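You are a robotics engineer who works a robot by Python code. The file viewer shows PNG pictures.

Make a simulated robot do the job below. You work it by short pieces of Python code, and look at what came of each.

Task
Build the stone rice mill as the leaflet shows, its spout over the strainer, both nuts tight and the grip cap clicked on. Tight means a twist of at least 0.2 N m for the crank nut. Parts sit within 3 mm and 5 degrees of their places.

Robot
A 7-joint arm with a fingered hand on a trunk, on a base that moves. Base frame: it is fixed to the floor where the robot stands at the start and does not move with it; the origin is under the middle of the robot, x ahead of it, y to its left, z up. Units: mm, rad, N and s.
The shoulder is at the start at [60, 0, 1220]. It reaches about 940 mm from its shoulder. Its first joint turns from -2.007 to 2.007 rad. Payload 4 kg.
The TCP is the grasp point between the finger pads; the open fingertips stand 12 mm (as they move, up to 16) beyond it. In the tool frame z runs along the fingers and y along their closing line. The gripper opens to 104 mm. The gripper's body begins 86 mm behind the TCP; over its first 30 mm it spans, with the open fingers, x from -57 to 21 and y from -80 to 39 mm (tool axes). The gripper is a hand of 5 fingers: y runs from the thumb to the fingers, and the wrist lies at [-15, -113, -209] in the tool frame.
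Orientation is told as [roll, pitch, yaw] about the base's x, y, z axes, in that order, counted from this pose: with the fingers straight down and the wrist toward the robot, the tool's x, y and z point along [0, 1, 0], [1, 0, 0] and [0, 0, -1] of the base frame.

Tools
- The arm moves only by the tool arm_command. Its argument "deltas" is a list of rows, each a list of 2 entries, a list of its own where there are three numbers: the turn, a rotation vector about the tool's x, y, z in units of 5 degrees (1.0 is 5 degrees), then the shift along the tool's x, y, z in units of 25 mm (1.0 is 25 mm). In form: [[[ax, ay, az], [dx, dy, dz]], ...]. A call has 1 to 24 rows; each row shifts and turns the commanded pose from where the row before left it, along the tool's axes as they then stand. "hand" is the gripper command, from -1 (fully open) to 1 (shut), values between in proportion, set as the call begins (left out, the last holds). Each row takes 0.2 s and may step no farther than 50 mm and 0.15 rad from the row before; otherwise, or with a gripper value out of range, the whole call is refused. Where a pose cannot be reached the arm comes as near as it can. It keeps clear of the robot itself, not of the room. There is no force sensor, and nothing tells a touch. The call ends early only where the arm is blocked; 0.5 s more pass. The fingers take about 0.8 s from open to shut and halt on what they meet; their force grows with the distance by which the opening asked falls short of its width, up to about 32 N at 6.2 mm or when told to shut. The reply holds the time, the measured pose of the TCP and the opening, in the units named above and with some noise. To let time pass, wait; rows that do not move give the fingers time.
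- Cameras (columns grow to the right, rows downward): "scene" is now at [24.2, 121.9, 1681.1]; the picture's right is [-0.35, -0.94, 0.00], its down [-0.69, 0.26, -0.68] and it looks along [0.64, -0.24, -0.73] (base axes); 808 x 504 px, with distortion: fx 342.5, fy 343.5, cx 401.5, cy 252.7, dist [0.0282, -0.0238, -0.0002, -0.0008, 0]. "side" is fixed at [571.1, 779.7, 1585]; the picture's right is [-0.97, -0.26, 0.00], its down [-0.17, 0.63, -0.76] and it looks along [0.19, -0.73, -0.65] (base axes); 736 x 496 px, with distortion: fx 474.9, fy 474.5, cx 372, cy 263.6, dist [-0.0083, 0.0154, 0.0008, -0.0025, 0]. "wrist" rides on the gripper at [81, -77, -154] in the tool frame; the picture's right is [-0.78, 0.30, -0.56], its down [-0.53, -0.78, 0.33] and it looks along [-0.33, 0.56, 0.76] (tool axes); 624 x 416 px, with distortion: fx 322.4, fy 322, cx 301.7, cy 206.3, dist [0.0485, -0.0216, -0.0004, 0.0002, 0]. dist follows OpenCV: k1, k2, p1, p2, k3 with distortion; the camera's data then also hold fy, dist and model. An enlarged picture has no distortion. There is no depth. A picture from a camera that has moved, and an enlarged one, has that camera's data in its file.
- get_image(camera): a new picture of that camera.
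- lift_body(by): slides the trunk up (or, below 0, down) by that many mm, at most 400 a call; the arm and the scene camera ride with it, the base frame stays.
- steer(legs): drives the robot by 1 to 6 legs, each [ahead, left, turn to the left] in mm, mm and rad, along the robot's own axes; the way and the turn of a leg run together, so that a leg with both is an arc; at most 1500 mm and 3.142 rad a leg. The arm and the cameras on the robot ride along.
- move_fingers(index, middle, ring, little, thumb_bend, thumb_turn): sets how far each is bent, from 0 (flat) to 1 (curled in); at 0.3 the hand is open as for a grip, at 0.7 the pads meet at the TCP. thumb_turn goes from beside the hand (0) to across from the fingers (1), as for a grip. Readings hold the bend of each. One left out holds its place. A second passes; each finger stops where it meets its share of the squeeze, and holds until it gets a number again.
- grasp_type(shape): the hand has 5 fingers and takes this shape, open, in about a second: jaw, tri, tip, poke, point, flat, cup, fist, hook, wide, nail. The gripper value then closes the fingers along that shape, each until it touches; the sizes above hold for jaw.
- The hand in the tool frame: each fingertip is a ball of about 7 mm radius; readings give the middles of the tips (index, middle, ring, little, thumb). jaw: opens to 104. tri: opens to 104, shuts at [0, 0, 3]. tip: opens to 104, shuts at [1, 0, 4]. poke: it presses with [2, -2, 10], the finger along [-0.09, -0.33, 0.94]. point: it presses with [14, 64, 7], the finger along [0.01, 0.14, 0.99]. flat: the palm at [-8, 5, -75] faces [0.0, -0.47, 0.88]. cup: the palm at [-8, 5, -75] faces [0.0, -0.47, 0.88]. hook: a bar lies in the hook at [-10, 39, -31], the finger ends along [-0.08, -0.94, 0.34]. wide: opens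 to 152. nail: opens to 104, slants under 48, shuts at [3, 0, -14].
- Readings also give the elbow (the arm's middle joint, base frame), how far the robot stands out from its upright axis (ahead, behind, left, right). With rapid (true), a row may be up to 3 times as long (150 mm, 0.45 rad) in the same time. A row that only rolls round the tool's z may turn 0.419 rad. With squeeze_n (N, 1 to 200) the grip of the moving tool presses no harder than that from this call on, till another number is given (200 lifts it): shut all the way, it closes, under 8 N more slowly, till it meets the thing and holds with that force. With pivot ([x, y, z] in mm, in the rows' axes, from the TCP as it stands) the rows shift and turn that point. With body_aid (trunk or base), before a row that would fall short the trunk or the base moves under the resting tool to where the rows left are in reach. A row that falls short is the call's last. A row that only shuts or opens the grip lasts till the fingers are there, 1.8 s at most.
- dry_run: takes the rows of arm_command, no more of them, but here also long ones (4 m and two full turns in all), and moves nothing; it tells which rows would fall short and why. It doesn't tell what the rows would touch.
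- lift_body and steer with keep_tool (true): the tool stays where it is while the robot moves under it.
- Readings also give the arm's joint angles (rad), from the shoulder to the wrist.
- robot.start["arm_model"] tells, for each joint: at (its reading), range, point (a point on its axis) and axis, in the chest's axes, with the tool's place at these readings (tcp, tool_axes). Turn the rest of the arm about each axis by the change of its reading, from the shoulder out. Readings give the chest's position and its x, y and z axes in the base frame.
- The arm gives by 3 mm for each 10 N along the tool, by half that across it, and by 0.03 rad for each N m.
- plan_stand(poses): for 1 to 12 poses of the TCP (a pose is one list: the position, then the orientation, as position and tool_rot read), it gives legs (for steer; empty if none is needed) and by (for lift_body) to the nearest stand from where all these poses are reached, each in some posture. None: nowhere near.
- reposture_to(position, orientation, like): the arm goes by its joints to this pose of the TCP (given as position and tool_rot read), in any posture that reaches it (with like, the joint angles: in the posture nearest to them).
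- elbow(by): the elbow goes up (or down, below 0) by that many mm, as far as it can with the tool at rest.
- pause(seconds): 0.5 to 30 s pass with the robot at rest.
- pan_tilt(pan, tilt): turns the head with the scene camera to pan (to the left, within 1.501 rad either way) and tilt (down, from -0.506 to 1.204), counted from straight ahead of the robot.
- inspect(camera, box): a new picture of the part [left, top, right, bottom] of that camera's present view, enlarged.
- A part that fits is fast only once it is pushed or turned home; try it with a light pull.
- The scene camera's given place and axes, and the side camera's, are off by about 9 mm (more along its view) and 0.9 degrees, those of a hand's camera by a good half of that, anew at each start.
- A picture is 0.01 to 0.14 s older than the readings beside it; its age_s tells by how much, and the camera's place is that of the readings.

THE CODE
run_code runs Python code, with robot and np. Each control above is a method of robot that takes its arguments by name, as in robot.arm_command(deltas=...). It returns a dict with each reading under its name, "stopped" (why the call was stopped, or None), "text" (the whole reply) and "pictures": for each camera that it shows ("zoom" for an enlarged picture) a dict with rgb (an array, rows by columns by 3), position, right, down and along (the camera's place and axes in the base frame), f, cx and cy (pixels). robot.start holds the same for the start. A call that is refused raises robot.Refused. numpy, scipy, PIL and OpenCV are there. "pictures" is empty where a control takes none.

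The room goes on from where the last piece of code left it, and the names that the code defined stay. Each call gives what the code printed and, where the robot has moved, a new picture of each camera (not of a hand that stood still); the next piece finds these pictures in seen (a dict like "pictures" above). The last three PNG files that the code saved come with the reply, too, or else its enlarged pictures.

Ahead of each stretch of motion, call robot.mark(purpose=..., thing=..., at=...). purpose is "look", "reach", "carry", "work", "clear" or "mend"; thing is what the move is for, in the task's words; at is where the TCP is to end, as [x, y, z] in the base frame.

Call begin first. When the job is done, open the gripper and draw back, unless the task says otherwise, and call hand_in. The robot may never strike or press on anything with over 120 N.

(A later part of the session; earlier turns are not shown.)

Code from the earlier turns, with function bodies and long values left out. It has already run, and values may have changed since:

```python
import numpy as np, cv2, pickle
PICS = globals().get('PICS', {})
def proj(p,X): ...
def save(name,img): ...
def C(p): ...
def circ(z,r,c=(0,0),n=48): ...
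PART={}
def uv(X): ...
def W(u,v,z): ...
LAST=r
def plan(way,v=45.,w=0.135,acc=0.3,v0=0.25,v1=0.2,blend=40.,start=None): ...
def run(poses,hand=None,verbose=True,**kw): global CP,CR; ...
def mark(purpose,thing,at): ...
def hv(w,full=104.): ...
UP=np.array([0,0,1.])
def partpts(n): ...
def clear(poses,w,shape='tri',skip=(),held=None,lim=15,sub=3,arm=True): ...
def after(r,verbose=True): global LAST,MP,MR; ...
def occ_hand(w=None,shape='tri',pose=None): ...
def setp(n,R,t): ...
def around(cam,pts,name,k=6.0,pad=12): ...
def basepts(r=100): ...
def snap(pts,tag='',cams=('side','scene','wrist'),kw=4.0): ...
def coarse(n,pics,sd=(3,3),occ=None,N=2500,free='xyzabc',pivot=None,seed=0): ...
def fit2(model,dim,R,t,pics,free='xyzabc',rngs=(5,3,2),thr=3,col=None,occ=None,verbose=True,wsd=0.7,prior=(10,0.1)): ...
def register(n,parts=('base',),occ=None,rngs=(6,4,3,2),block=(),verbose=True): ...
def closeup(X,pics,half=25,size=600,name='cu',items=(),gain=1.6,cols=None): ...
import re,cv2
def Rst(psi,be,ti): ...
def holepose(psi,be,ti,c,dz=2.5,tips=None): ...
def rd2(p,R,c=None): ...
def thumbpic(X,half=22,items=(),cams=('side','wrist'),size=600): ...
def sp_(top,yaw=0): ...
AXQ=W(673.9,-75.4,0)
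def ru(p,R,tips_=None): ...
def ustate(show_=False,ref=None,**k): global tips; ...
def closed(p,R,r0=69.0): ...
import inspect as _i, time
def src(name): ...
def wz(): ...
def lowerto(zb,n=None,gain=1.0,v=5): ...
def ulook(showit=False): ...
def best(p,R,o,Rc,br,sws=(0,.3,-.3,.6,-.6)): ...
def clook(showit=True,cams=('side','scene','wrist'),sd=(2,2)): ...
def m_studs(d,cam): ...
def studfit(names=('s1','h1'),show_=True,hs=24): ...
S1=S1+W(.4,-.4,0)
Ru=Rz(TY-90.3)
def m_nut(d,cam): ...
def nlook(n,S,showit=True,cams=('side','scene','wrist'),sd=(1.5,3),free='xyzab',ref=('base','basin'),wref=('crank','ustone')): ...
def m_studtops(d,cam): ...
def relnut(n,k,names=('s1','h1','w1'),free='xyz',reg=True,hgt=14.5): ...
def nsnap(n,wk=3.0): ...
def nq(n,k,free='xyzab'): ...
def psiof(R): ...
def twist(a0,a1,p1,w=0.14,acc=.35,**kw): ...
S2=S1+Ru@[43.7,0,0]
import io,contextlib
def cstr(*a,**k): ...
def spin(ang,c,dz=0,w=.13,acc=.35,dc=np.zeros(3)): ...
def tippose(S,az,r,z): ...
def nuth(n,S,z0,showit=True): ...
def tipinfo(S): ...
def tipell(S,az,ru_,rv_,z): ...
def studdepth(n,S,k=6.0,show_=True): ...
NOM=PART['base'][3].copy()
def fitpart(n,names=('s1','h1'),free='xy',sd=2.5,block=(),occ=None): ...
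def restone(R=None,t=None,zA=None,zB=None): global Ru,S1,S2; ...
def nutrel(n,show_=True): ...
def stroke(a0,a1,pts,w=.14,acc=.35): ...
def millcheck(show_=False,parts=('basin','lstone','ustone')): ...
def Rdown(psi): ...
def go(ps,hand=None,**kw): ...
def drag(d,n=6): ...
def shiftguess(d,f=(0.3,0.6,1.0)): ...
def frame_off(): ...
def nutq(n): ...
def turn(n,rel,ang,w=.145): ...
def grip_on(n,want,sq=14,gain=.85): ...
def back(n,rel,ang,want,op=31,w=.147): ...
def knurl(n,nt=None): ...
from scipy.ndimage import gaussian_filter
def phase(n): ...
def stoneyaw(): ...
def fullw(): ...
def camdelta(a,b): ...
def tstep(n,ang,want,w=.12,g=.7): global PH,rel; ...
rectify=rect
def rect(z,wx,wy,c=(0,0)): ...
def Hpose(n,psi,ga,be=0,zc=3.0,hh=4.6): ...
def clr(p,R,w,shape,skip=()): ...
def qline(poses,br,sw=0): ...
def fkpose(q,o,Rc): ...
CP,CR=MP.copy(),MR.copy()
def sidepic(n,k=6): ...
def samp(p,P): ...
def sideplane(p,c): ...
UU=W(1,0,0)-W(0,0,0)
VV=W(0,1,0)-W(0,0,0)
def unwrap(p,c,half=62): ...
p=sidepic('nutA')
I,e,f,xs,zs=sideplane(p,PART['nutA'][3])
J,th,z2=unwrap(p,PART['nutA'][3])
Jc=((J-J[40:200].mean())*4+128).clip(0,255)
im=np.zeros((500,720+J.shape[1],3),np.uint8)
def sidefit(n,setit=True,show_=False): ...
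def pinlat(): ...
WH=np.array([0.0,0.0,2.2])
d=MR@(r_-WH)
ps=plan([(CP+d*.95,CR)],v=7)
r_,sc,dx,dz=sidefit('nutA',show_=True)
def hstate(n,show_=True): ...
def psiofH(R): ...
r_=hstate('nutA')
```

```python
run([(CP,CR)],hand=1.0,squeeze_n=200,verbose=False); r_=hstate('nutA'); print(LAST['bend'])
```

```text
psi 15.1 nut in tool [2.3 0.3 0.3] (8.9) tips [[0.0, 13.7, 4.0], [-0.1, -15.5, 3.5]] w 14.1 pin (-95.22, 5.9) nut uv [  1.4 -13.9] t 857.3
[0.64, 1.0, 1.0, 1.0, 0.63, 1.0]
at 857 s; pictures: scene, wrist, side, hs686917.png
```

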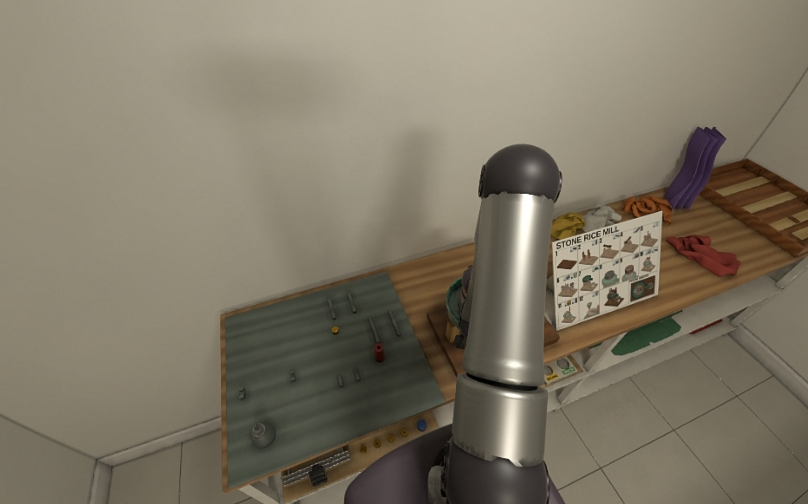

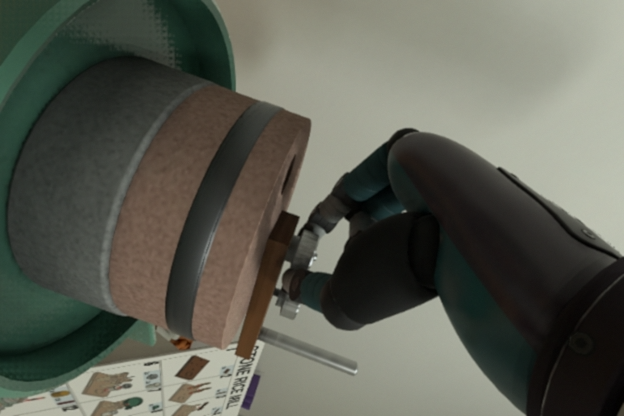

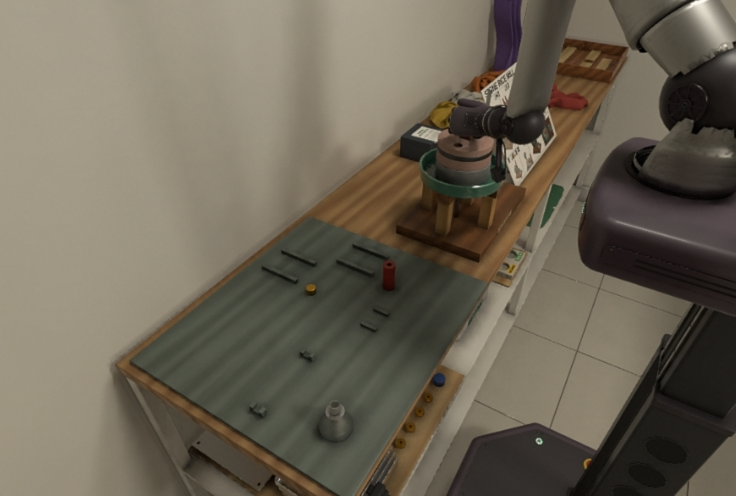

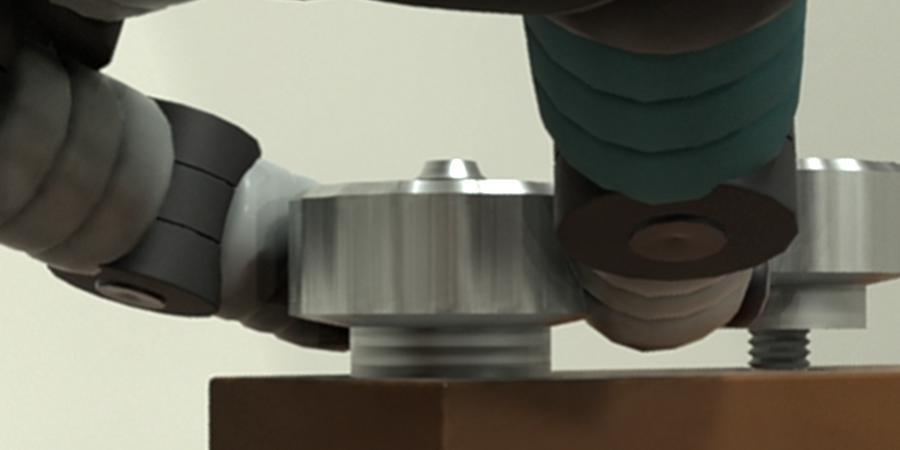

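```python
def hturn(n,ang,w=.1,d=np.zeros(3),show_=True):
    c=CP+(PART[n][3]-MP); go(spin(ang,c,0,w=w,dc=d),verbose=False); return hstate(n,show_)
r_=hturn('nutA',-10); print(LAST['bend'])
```

```text
psi 4.8 nut in tool [ 2.2 -2.1 -3.5] (6.5) tips [[2.9, 2.6, -0.2], [-1.8, -7.1, 0.7]] w 11.1 pin (-98.68, 3.3) nut uv [ -1.7 -15.8] t 858.6
[0.72, 1.0, 1.0, 1.0, 0.66, 1.0]
at 859 s; pictures: scene, wrist, side, hs687163.png
```

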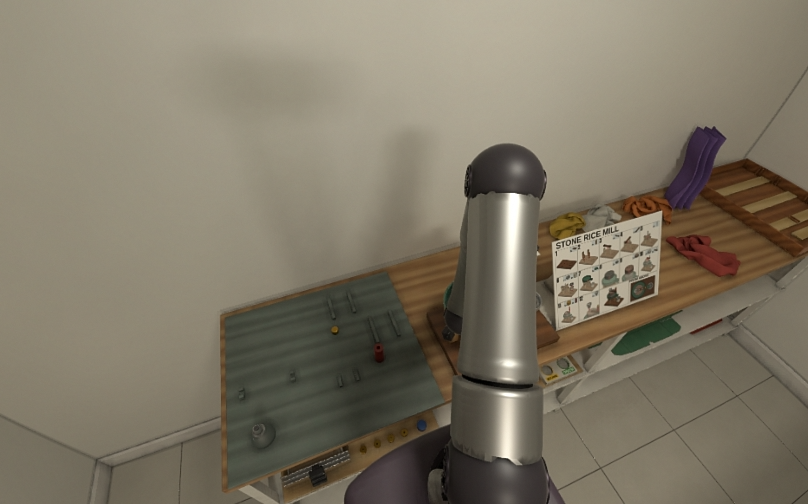

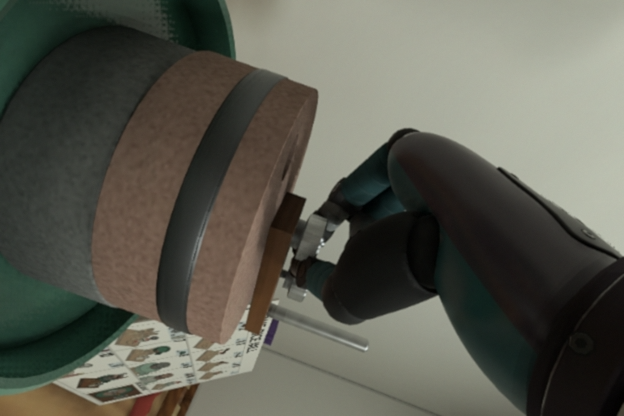

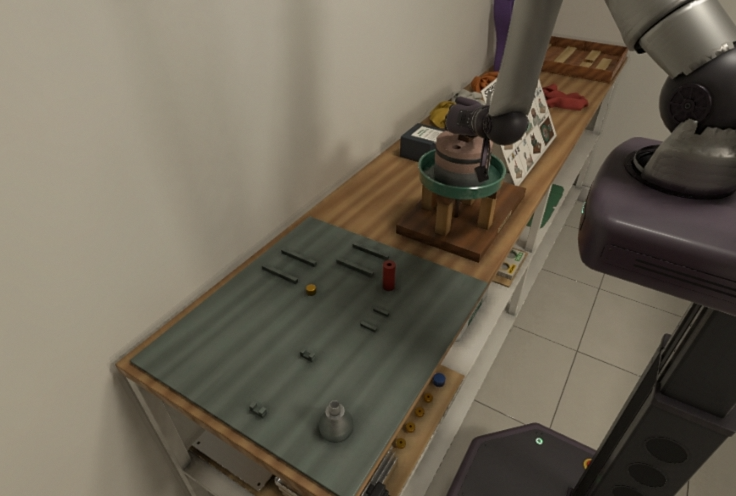

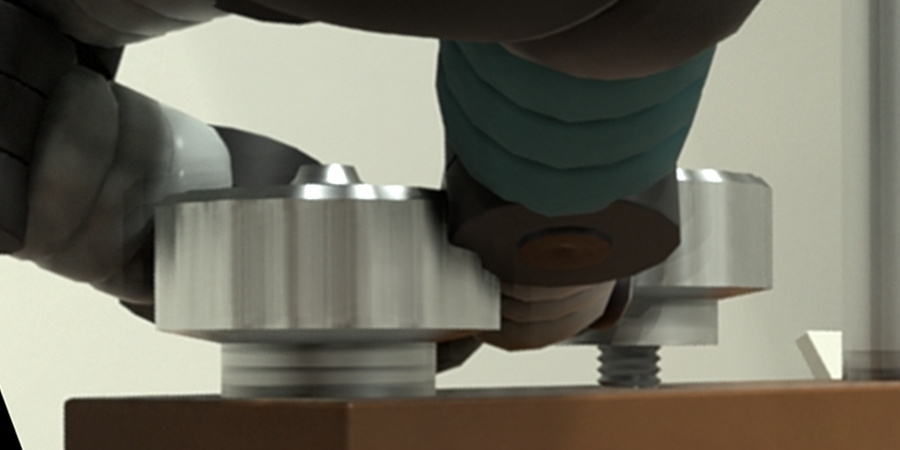

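```python
pts=np.vstack([basepts(100),partpts('ustone'),partpts('crank'),partpts('basin')]); snap(pts,'1',('side',))
oc=occ_hand(shape='tip'); register('s1',('base',),occ=oc,block=['ustone','basin'],verbose=False)
save('mm1',closeup(AXQ+UP*1010,['s1'],160,900,None,['ustone','lstone','basin'],gain=1.4)); print(MR.T@(MP-CP))
```

```text
[-2.79 -1.66  6.72]
at 859 s; pictures: mm1.png
```

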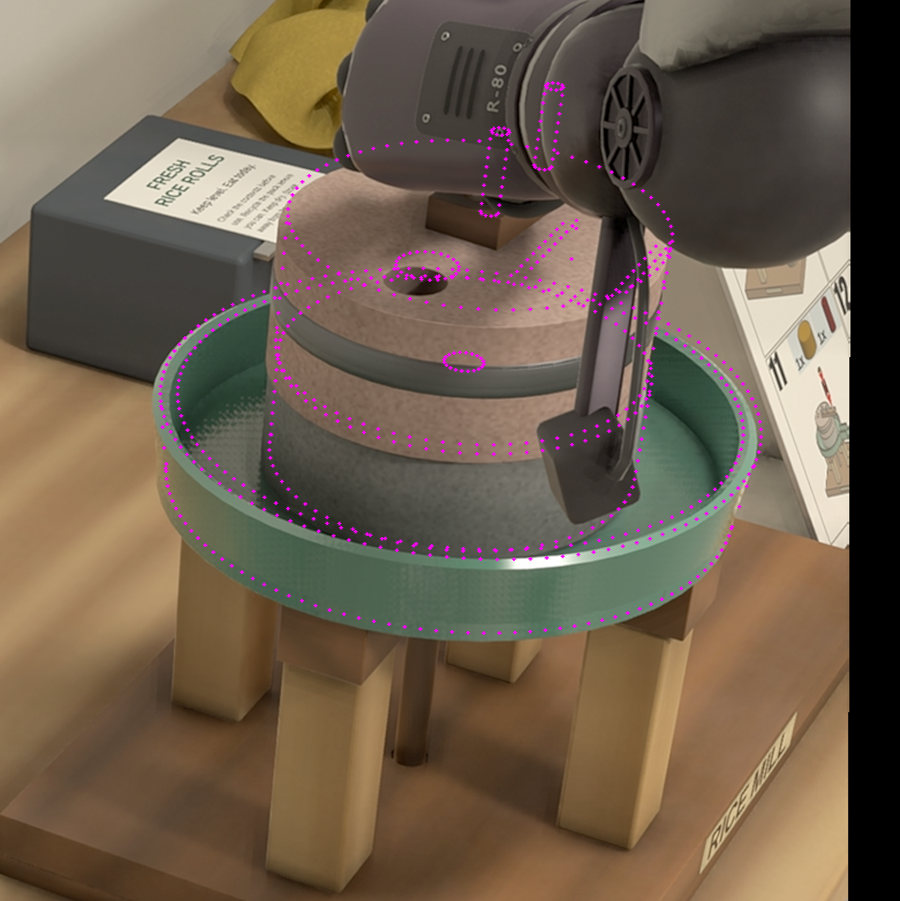

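```python
mark('mend','upper stone',CP)
run([(CP,CR)],hand=hv(44,102)); print(LAST['fingertips'])
def millside(show_=True):
    pts=np.vstack([basepts(100),partpts('ustone'),partpts('crank'),partpts('basin')]); snap(pts,'1',('side',))
    oc=occ_hand(shape='tip'); register('s1',('base',),occ=oc,block=['ustone','basin'],verbose=False)
    if show_: save('mm%d'%int(time.time()%100000),closeup(AXQ+UP*1010,['s1'],160,900,None,['ustone','lstone','basin'],gain=1.4))
millside(); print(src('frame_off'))
```

```text
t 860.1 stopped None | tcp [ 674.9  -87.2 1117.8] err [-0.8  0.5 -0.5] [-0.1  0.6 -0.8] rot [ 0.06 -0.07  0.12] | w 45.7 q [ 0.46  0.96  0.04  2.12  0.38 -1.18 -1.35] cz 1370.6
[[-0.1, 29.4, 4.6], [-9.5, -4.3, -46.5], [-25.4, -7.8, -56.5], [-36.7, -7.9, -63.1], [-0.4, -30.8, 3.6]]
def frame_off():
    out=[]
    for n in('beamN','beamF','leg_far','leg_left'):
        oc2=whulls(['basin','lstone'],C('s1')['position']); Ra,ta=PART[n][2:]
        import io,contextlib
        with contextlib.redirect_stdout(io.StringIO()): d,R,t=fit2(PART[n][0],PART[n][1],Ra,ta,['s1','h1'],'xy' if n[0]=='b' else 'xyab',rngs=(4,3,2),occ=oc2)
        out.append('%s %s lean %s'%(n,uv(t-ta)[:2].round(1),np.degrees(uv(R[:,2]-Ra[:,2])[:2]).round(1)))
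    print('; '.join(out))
at 860 s; pictures: scene, wrist, side, mm68757.png
```

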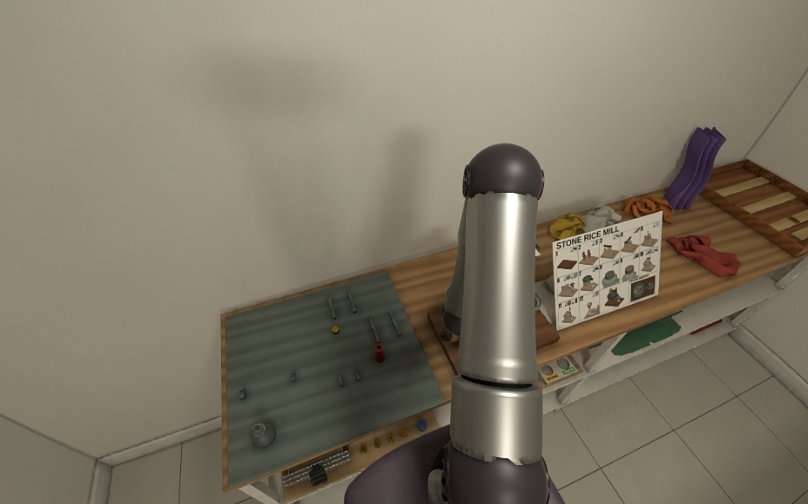

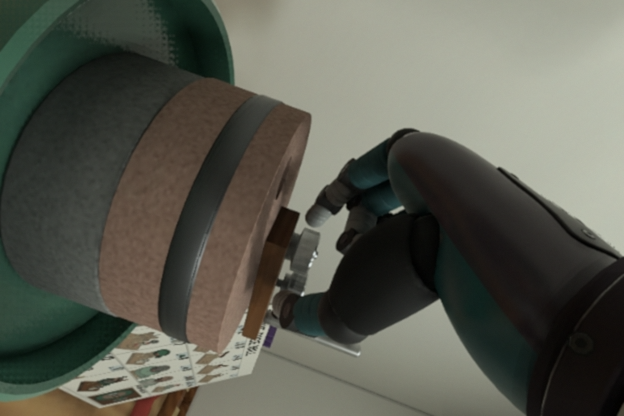

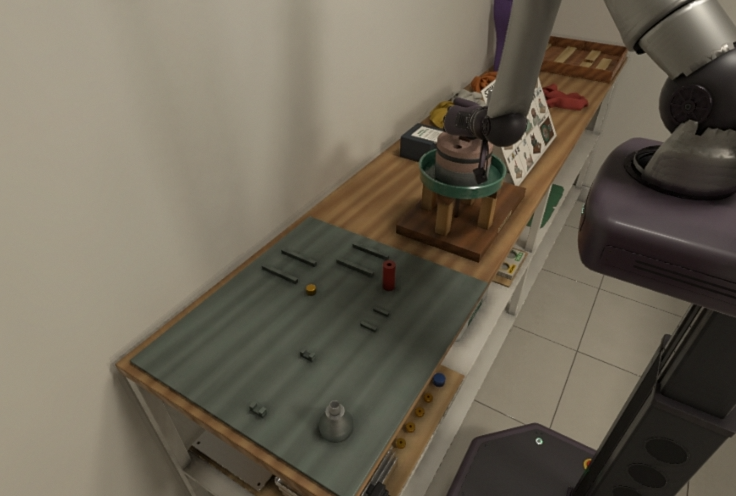

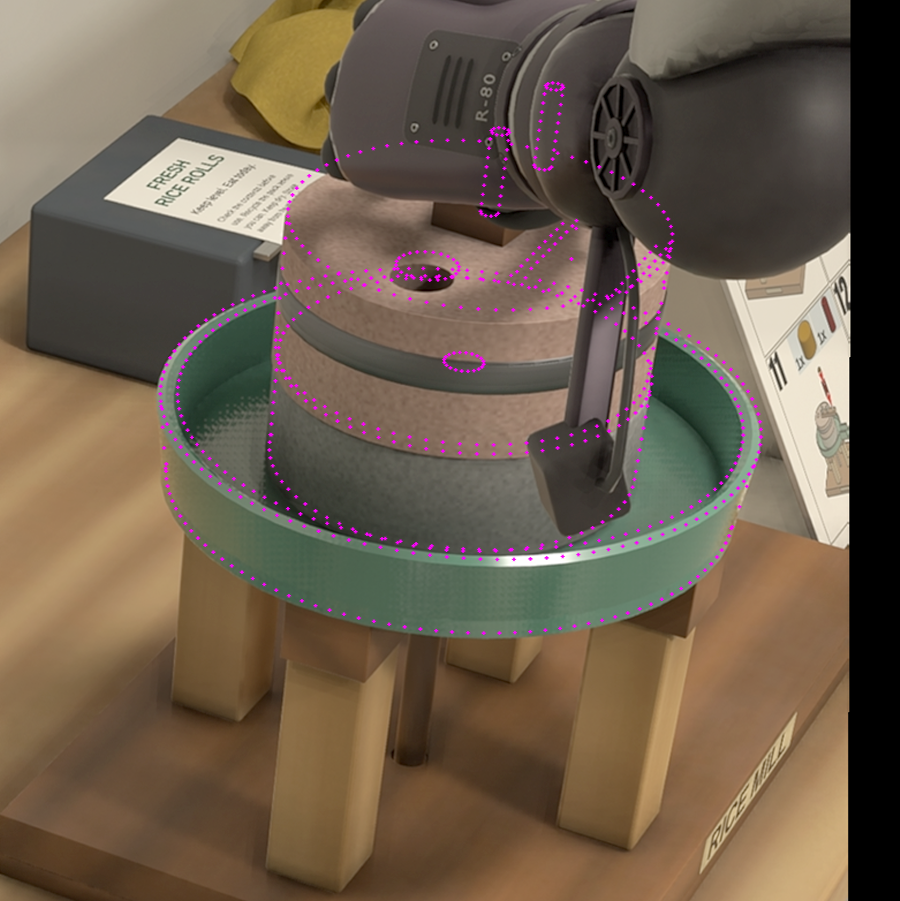

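```python
PART['ustone']=PART['ustone'][:3]+(NOM+UU*2.0+VV*2.0+UP*1095,) if isinstance(PART['ustone'],tuple) else PART['ustone'][:3]+[NOM+UU*2.0+VV*2.0+UP*1095]
restone(zA=27.2,zB=31.0)
pB,RB=Hpose('nutB',45,42,zc=3.3,hh=5.0)
ps=plan([(CP+UP*30,CR,10),(pB+UP*42,RB)],v=20,w=.13)
clear(ps[2:],44,'tip',lim=14)
mark('reach','outer crank nut',pB)
go(ps,hand=hv(36,102))
millcheck(True); frame_off()
```

```text
clear: all > 14 of 8
t 862.7 stopped None | tcp [ 671.8 -126.1 1165.7] err [-0.8 -2.  -0.1] [ 0.3 -1.6 -0.2] rot [-0.07  0.1  -0.07] | w 36.3 q [ 1.13  0.73  0.24  1.92 -1.51 -0.61 -0.35] cz 1370.5
basin [ -0.    1.8 996.5] yaw -89.0 lean [0. 0.]  [(302, 0.27), (280, 0.17)] cam shifts [[0.9, -1.9, -1.0], [1.3, -1.4, -2.9]]
lstone [   0.1    2.4 1043.9] yaw 17.1 lean [0. 0.]  [(107, 0.37), (121, 0.38)] cam shifts [[2.9, -7.2, -4.5], [3.0, -3.2, -5.7]]
ustone [   0.     4.2 1095. ] yaw -93.7 lean [0. 0.]  [(170, 0.3), (188, 0.23)] cam shifts [[1.4, -3.3, -1.5], [2.1, -2.1, -3.9]]
beamN [ 0.3 -0.1] lean [0. 0.]; beamF [ 0.4 -0.8] lean [0. 0.]; leg_far [-0.1  0.6] lean [ 0.2 -0.5]; leg_left [ 0.4 -0.1] lean [ 0.1 -0.3]
at 863 s; pictures: scene, wrist, side, mill68834.png
```

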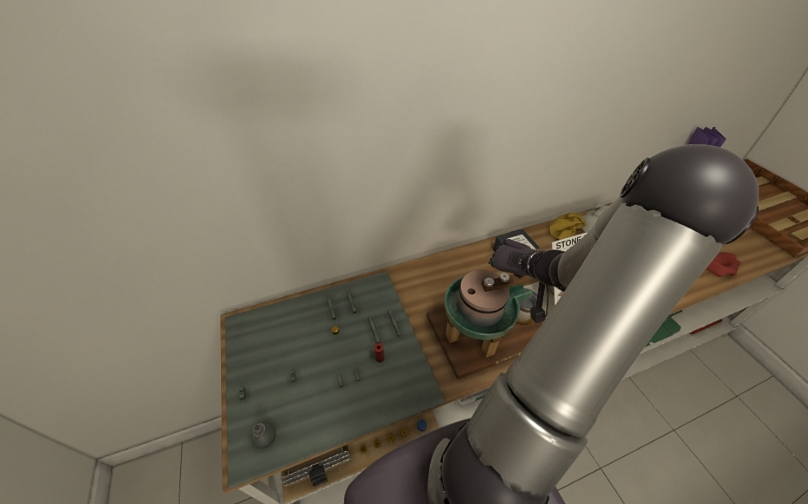

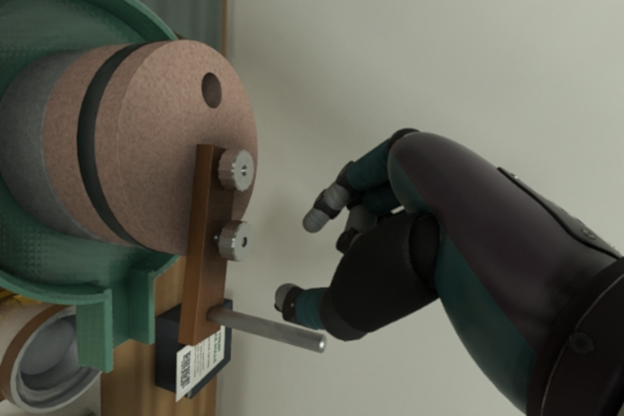

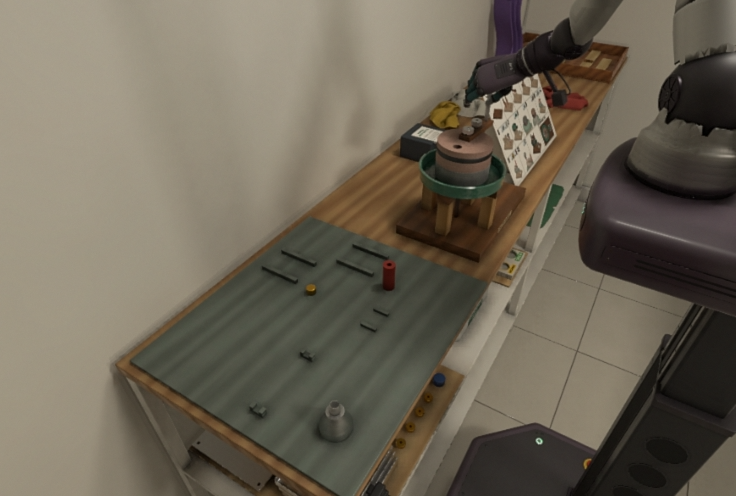

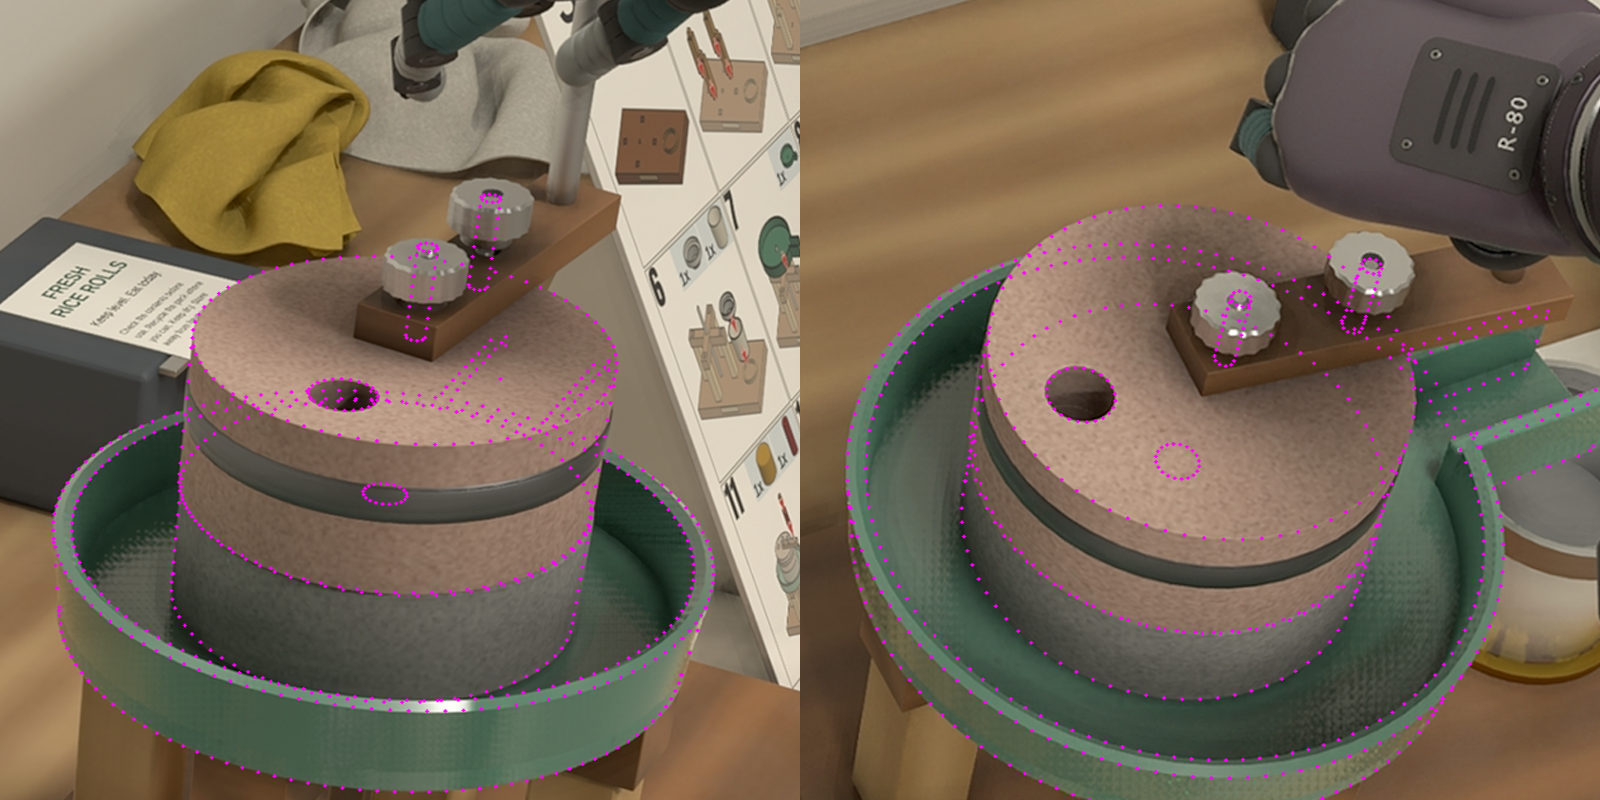

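```python
restone(zA=26.9,zB=30.7)
for i in range(2):
    rel,dz,sc=nutq('nutA'); print(uv(PART['nutA'][3]-NOM),uv(S1-NOM),dz,sc,phase('nutA'),stoneyaw())
a=rectify(C('wn'),PART['nutA'][3],15)
relB,dz,sc=nutq('nutB'); print(uv(PART['nutB'][3]-NOM),uv(S2-NOM),dz,sc,phase('nutB'))
save('pa1',np.hstack([a,rectify(C('wn'),PART['nutB'][3],15)]))
d=uv(PART['nutB'][3]-PART['nutA'][3]); print(np.degrees(np.arctan2(d[1],d[0])),np.hypot(*d[:2]))
```

```text
[  -1.63   -4.77 1121.9 ] [  -0.53   -4.1  1095.  ] 2.0999999999999837 0.8 (np.float64(0.0), np.float32(2.85)) (-93.1, 47.7, array([-1.2,  3.3]))
[  -1.62   -4.77 1121.9 ] [  -0.53   -4.1  1095.  ] 2.0999999999999837 0.79 (np.float64(0.25), np.float32(2.83)) (-93.1, 47.7, array([-1.2,  3.3]))
[  -4.5   -48.48 1125.7 ] [  -3.35  -47.71 1095.  ] 0.4499999999999895 0.58 (np.float64(2.25), np.float32(1.99))
-93.76817917745672 43.809641365205685
at 863 s; pictures: pa1.png
```

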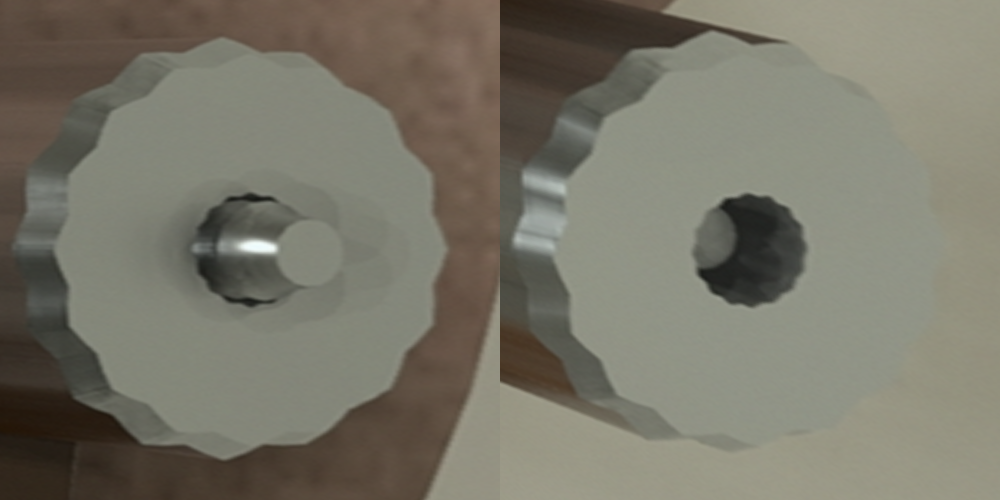

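```python
def rayfit(n):
    """nut's place from the hand camera: keeps the distance, takes the direction"""
    t0=PART[n][3].copy(); around('wrist',partpts(n),'wn',6.0,pad=16); PICS['wn'].pop('extra',None); b=io.StringIO()
    with contextlib.redirect_stdout(b):
        oc=occ_hand(shape='tip'); coarse(n,['wn'],(1.5,0.01),None,free='xyz'); _,R,t=fit2(*PART[n],['wn'],'xyz',rngs=(3,2,2),wsd=.01)
    cam=np.array(C('wn')['position']); dr=(t-cam)/np.linalg.norm(t-cam); t2=cam+dr*(dr@(t0-cam)); setp(n,np.eye(3),t2)
    return MR.T@(t2-UP*5.4-MP),round(float(dr@(t-t2)),1),b.getvalue().split('[(')[-1].split(')')[0]
setp('nutB',np.eye(3),(PART['nutB'][3]+S2+UP*30.7)/2)
print(rayfit('nutB'),uv(PART['nutB'][3]-NOM))
WB=np.array([0,-0.6,3.9]); RB=Rst(55,0,42); bias=MP-CP
pB=PART['nutB'][3]-UP*5.4-RB@WB
ps=plan([(pB-bias*.5+UP*2,RB)],v=13,w=.1); clear(ps,34,'tip',skip=('nutB',),lim=10)
go(ps,hand=hv(34,102)); print(rayfit('nutB'),uv(PART['nutB'][3]-NOM),LAST['fingertips'])
save('rb1',closeup(PART['nutB'][3],['wn'],24,700,None,['nutB']))
```

```text
(array([32.7 , -0.  , 31.83]), -4.2, '88, 0.34') [  -4.18  -48.6  1125.53]
clear: nutA/index 1.3@5, ustone/index 4.1@5, crank/index 8.2@5, crank/thumb 8.4@5 of 6
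t 864.4 stopped None | tcp [ 666.2 -122.2 1124.6] err [-2.1 -1.1 -0.5] [-0.1 -1.2 -0.7] rot [ 0.    0.36 -0.19] | w 35.6 q [ 1.14  0.85  0.19  1.83 -1.69 -0.73 -0.37] cz 1370.5
(array([1.13, 0.81, 6.31]), -4.1, '103, 0.3') [  -4.45  -48.02 1124.49] [[-0.3, 23.9, 3.6], [-9.5, -4.3, -46.5], [-25.2, -6.4, -54.9], [-36.5, -7.4, -62.6], [-0.4, -26.4, 3.4]]
at 864 s; pictures: scene, wrist, side, rb1.png
```

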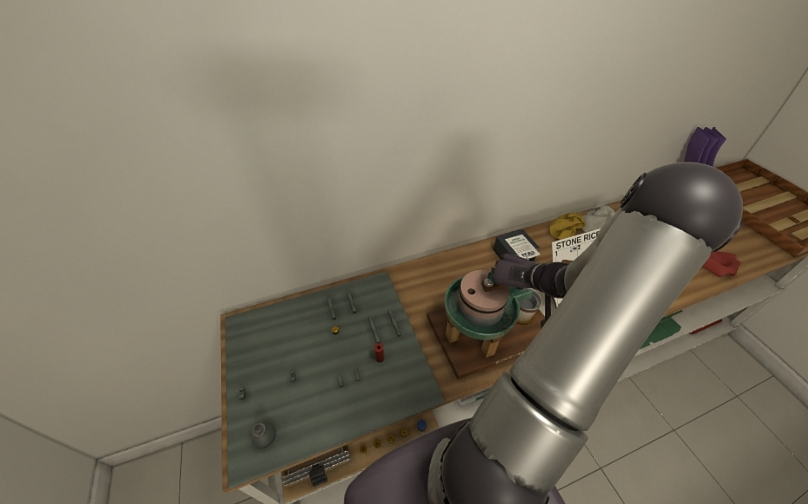

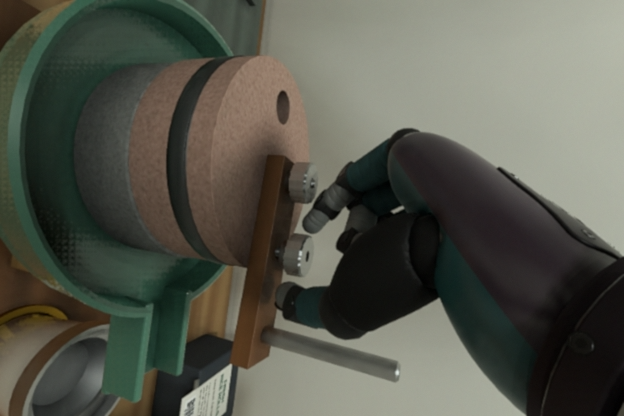

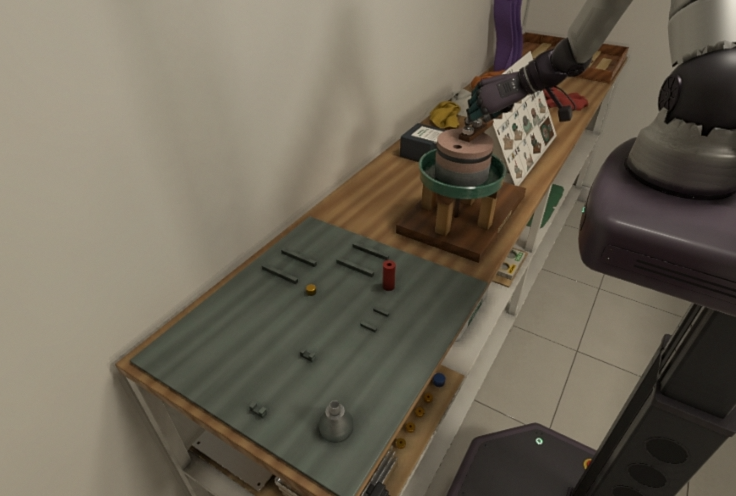

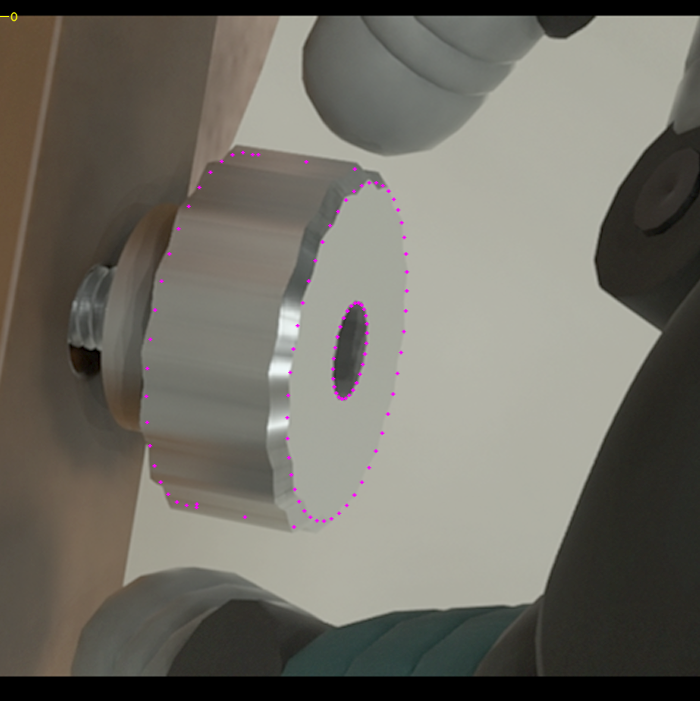

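```python
def tinfo(tag,n='nutB'):
    r_,dd,q=rayfit(n); ft=np.array(LAST['fingertips'])[[0,4]]
    print(' ',tag,'psi %.0f'%psiofH(MR),'nut',r_.round(1),'dd',dd,'(%s)'%q,'tips',ft.tolist(),'w',LAST['gripper_width'],'uvz',uv(PART[n][3]-NOM).round(1),'t',LAST['time']); return r_
def tgrip(r_,sq=10,n='nutB',want=None):
    d=MR@(r_-(WB if want is None else want))*.85; assert np.linalg.norm(d)<5,r_
    ps=[(CP+d,CR)]*2 if np.linalg.norm(d)>0.9 else [(CP,CR)]
    run(ps,hand=1.0,squeeze_n=sq,verbose=False); return tinfo('grip',n)
def tturn(ang,n='nutB',w=.145):
    c=CP+(PART[n][3]-MP); ps=spin(ang,c,0,w=w); ps=[(p+UP*ang/360*(i+1)/len(ps),R) for i,(p,R) in enumerate(ps)]
    go(ps,verbose=False); setp(n,np.eye(3),PART[n][3]+UP*ang/360*.95); r_=tinfo('turn',n)
    assert LAST['gripper_width']>15 and np.linalg.norm(r_-WB)<5.5; return r_
mark('work','outer crank nut',CP)
r_=tinfo('open'); r_=tgrip(r_); r_=tturn(-60)
```

```text
open psi 55 nut [1.1 0.8 6.3] dd -4.1 (103, 0.3) tips [[-0.3, 23.9, 3.6], [-0.4, -26.4, 3.4]] w 35.6 uvz [  -4.4  -48.  1124.5] t 864.4
  grip psi 55 nut [-0.1 -0.6  4.5] dd -3.4 (100, 0.23) tips [[1.3, 17.2, 4.1], [0.0, -20.5, 3.2]] w 20.3 uvz [  -4.3  -49.  1125.4] t 865.4
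  turn psi -5 nut [-1.  -0.6  4.3] dd -2.9 (88, 0.25) tips [[1.1, 15.6, 3.5], [-0.8, -17.9, 3.4]] w 18.4 uvz [  -4.2  -48.9 1125.1] t 867.8
at 868 s; pictures: scene, wrist, side, 5416_zoom.png, 5417_zoom.png, 5418_zoom.png
```

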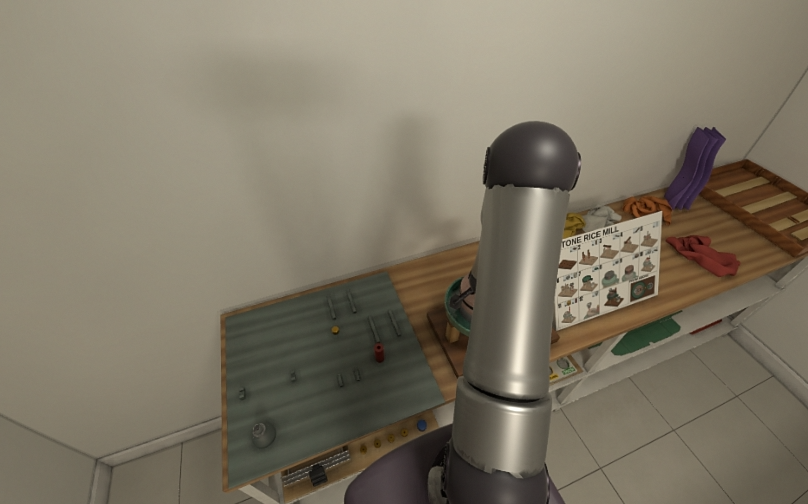

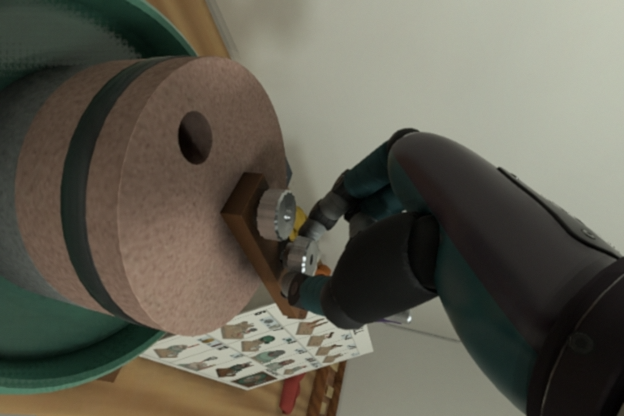

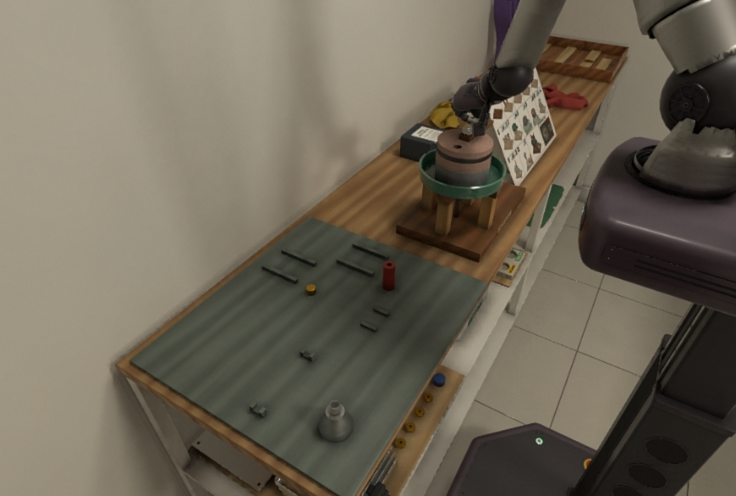

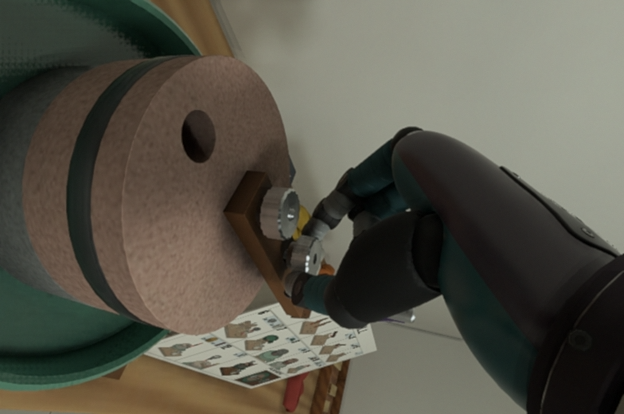

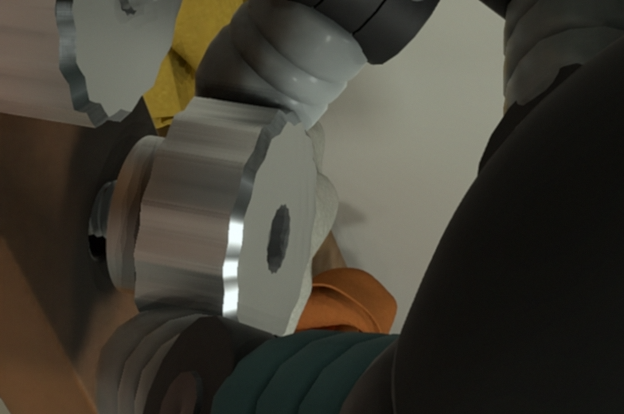

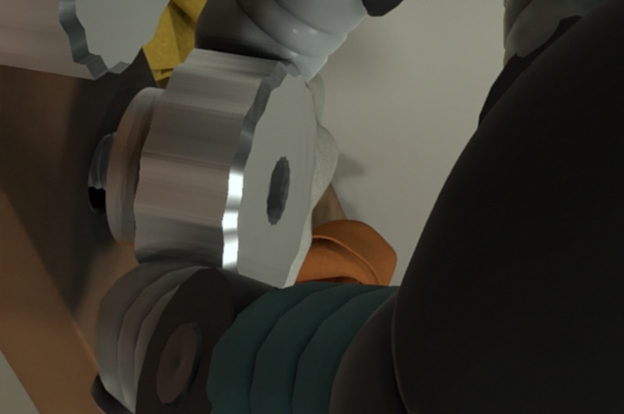

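```python
c=CP+(PART['nutB'][3]-MP); clear(spin(-65,c),26,'tip',skip=('nutB',),lim=12)
r_=tturn(-65)
def tback(r_,ang,n='nutB',op=33,w=.147):
    c=CP+(PART[n][3]-MP); ps=spin(ang,c,0,w=w); sh=(r_-WB)*.7
    ps=[(CP,CR)]+[(p+R@sh*min(1,(i+1)/4),R) for i,(p,R) in enumerate(ps)]
    go(ps,hand=hv(op,102),verbose=False); return tinfo('back',n)
r_=tback(r_,125)
def gapB():
    p=sidepic('nutB'); c=PART['nutB'][3]; I,e,f,xs,zs=sideplane(p,c-UP*3); return I
save('g1',gapB().clip(0,255).astype(np.uint8))
```

```text
clear: nutA/thumb 0.8@9, crank/index 5.9@8, crank/thumb 6.0@5, ustone/thumb 7.2@7, crank/little 7.9@9, ustone/index 11.3@9 of 10
  turn psi -70 nut [-0.6  0.   4.9] dd -2.9 (88, 0.26) tips [[1.1, 15.6, 3.5], [0.2, -17.9, 3.7]] w 18.4 uvz [  -3.6  -49.1 1124.2] t 870.2
  back psi 55 nut [ 1.4 -0.   3.5] dd -3.7 (104, 0.31) tips [[0.4, 24.0, 3.8], [0.7, -24.8, 3.0]] w 32.1 uvz [  -3.4  -48.8 1124.7] t 874.9
at 875 s; pictures: scene, wrist, side, g1.png
```

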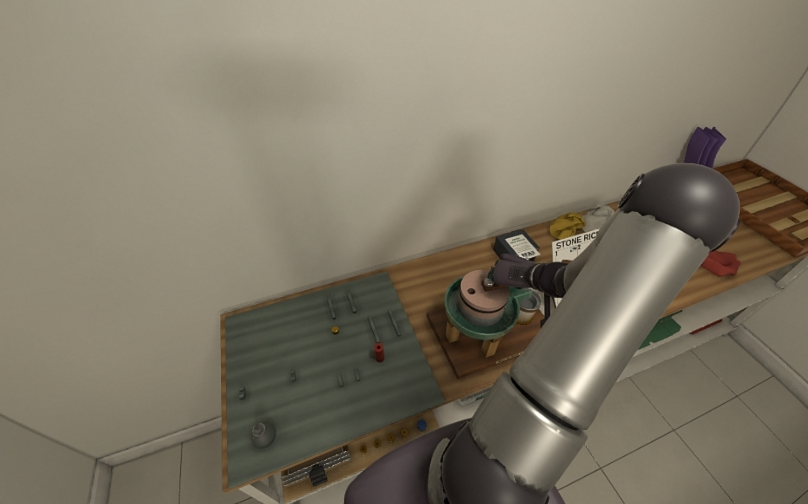

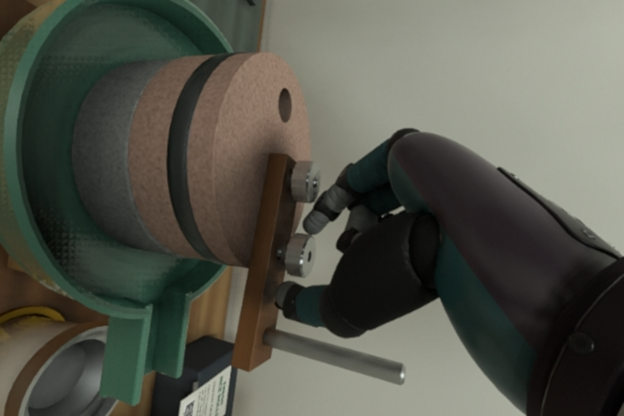

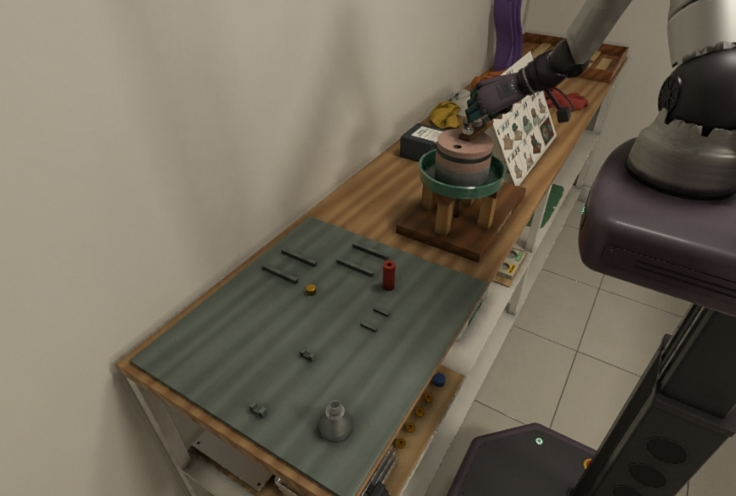

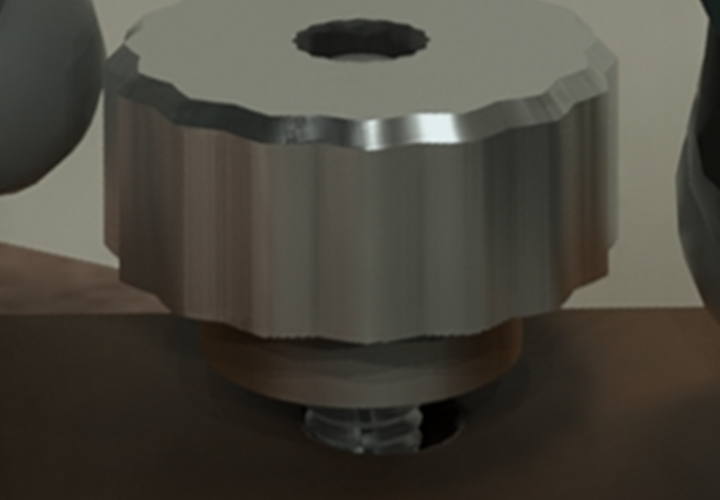

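```python
NB=125
for i in range(4):
    r_=tgrip(r_); r_=tturn(-115); NB+=115; r_=tback(r_,115)
print(NB); save('g2',gapB().clip(0,255).astype(np.uint8))
```

```text
grip psi 55 nut [ 0.8 -0.4  2.5] dd -2.8 (99, 0.29) tips [[-0.2, 16.1, 4.2], [-0.2, -18.5, 3.2]] w 19.7 uvz [  -3.4  -48.8 1124.8] t 875.9
  turn psi -60 nut [1.7 0.2 0.8] dd -2.9 (98, 0.25) tips [[-0.2, 16.1, 4.2], [-0.2, -16.8, 3.5]] w 19.3 uvz [  -3.6  -48.9 1125.1] t 879.6
  back psi 55 nut [ 0.6 -0.6  2.8] dd -3.7 (104, 0.28) tips [[-0.4, 24.3, 4.4], [-0.2, -25.5, 3.4]] w 34.2 uvz [  -3.7  -48.8 1124.7] t 884.0
  grip psi 55 nut [-0.2 -1.9  2.7] dd -3.6 (100, 0.33) tips [[-0.5, 16.0, 4.1], [-0.7, -21.3, 3.0]] w 21.4 uvz [  -3.9  -48.3 1124.1] t 885.0
  turn psi -60 nut [ 1.  -0.8  1.1] dd -3.3 (100, 0.28) tips [[0.1, 15.3, 3.6], [-1.1, -19.4, 3.5]] w 20.5 uvz [  -4.   -48.7 1124.9] t 888.6
  back psi 55 nut [ 1.6 -1.2  3.2] dd -4.6 (102, 0.26) tips [[0.1, 24.2, 3.9], [-0.3, -24.5, 3.1]] w 35.2 uvz [  -3.9  -47.4 1124.6] t 893.0
  grip psi 55 nut [ 0.6 -0.1  4.4] dd -3.3 (97, 0.31) tips [[-0.1, 16.9, 3.2], [0.6, -19.7, 2.9]] w 21.6 uvz [  -4.   -48.1 1124.5] t 894.0
  turn psi -60 nut [-0.7  1.6  5.1] dd -4.3 (93, 0.23) tips [[-0.1, 16.9, 3.2], [1.1, -17.6, 2.6]] w 21.0 uvz [  -2.9  -48.6 1123.4] t 897.6
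  back psi 55 nut [0.2 1.5 4. ] dd -4.5 (103, 0.28) tips [[-0.1, 24.0, 4.2], [0.2, -25.1, 2.7]] w 33.8 uvz [  -2.5  -47.5 1123.9] t 902.1
  grip psi 55 nut [ 0.  -0.8  4.4] dd -3.8 (98, 0.28) tips [[0.4, 15.8, 4.7], [-0.2, -20.1, 3.1]] w 19.8 uvz [  -2.6  -48.1 1124.1] t 903.1
  turn psi -60 nut [-0.8 -0.3  4.2] dd -2.7 (95, 0.29) tips [[0.4, 15.8, 4.7], [0.0, -18.0, 2.4]] w 19.7 uvz [  -2.8  -48.  1123.9] t 906.7
  back psi 55 nut [1.6 0.7 3.2] dd -3.4 (102, 0.28) tips [[0.9, 25.3, 4.2], [0.0, -24.8, 2.9]] w 33.8 uvz [  -2.9  -49.  1124.1] t 911.2
585
at 911 s; pictures: scene, wrist, side, g2.png
```

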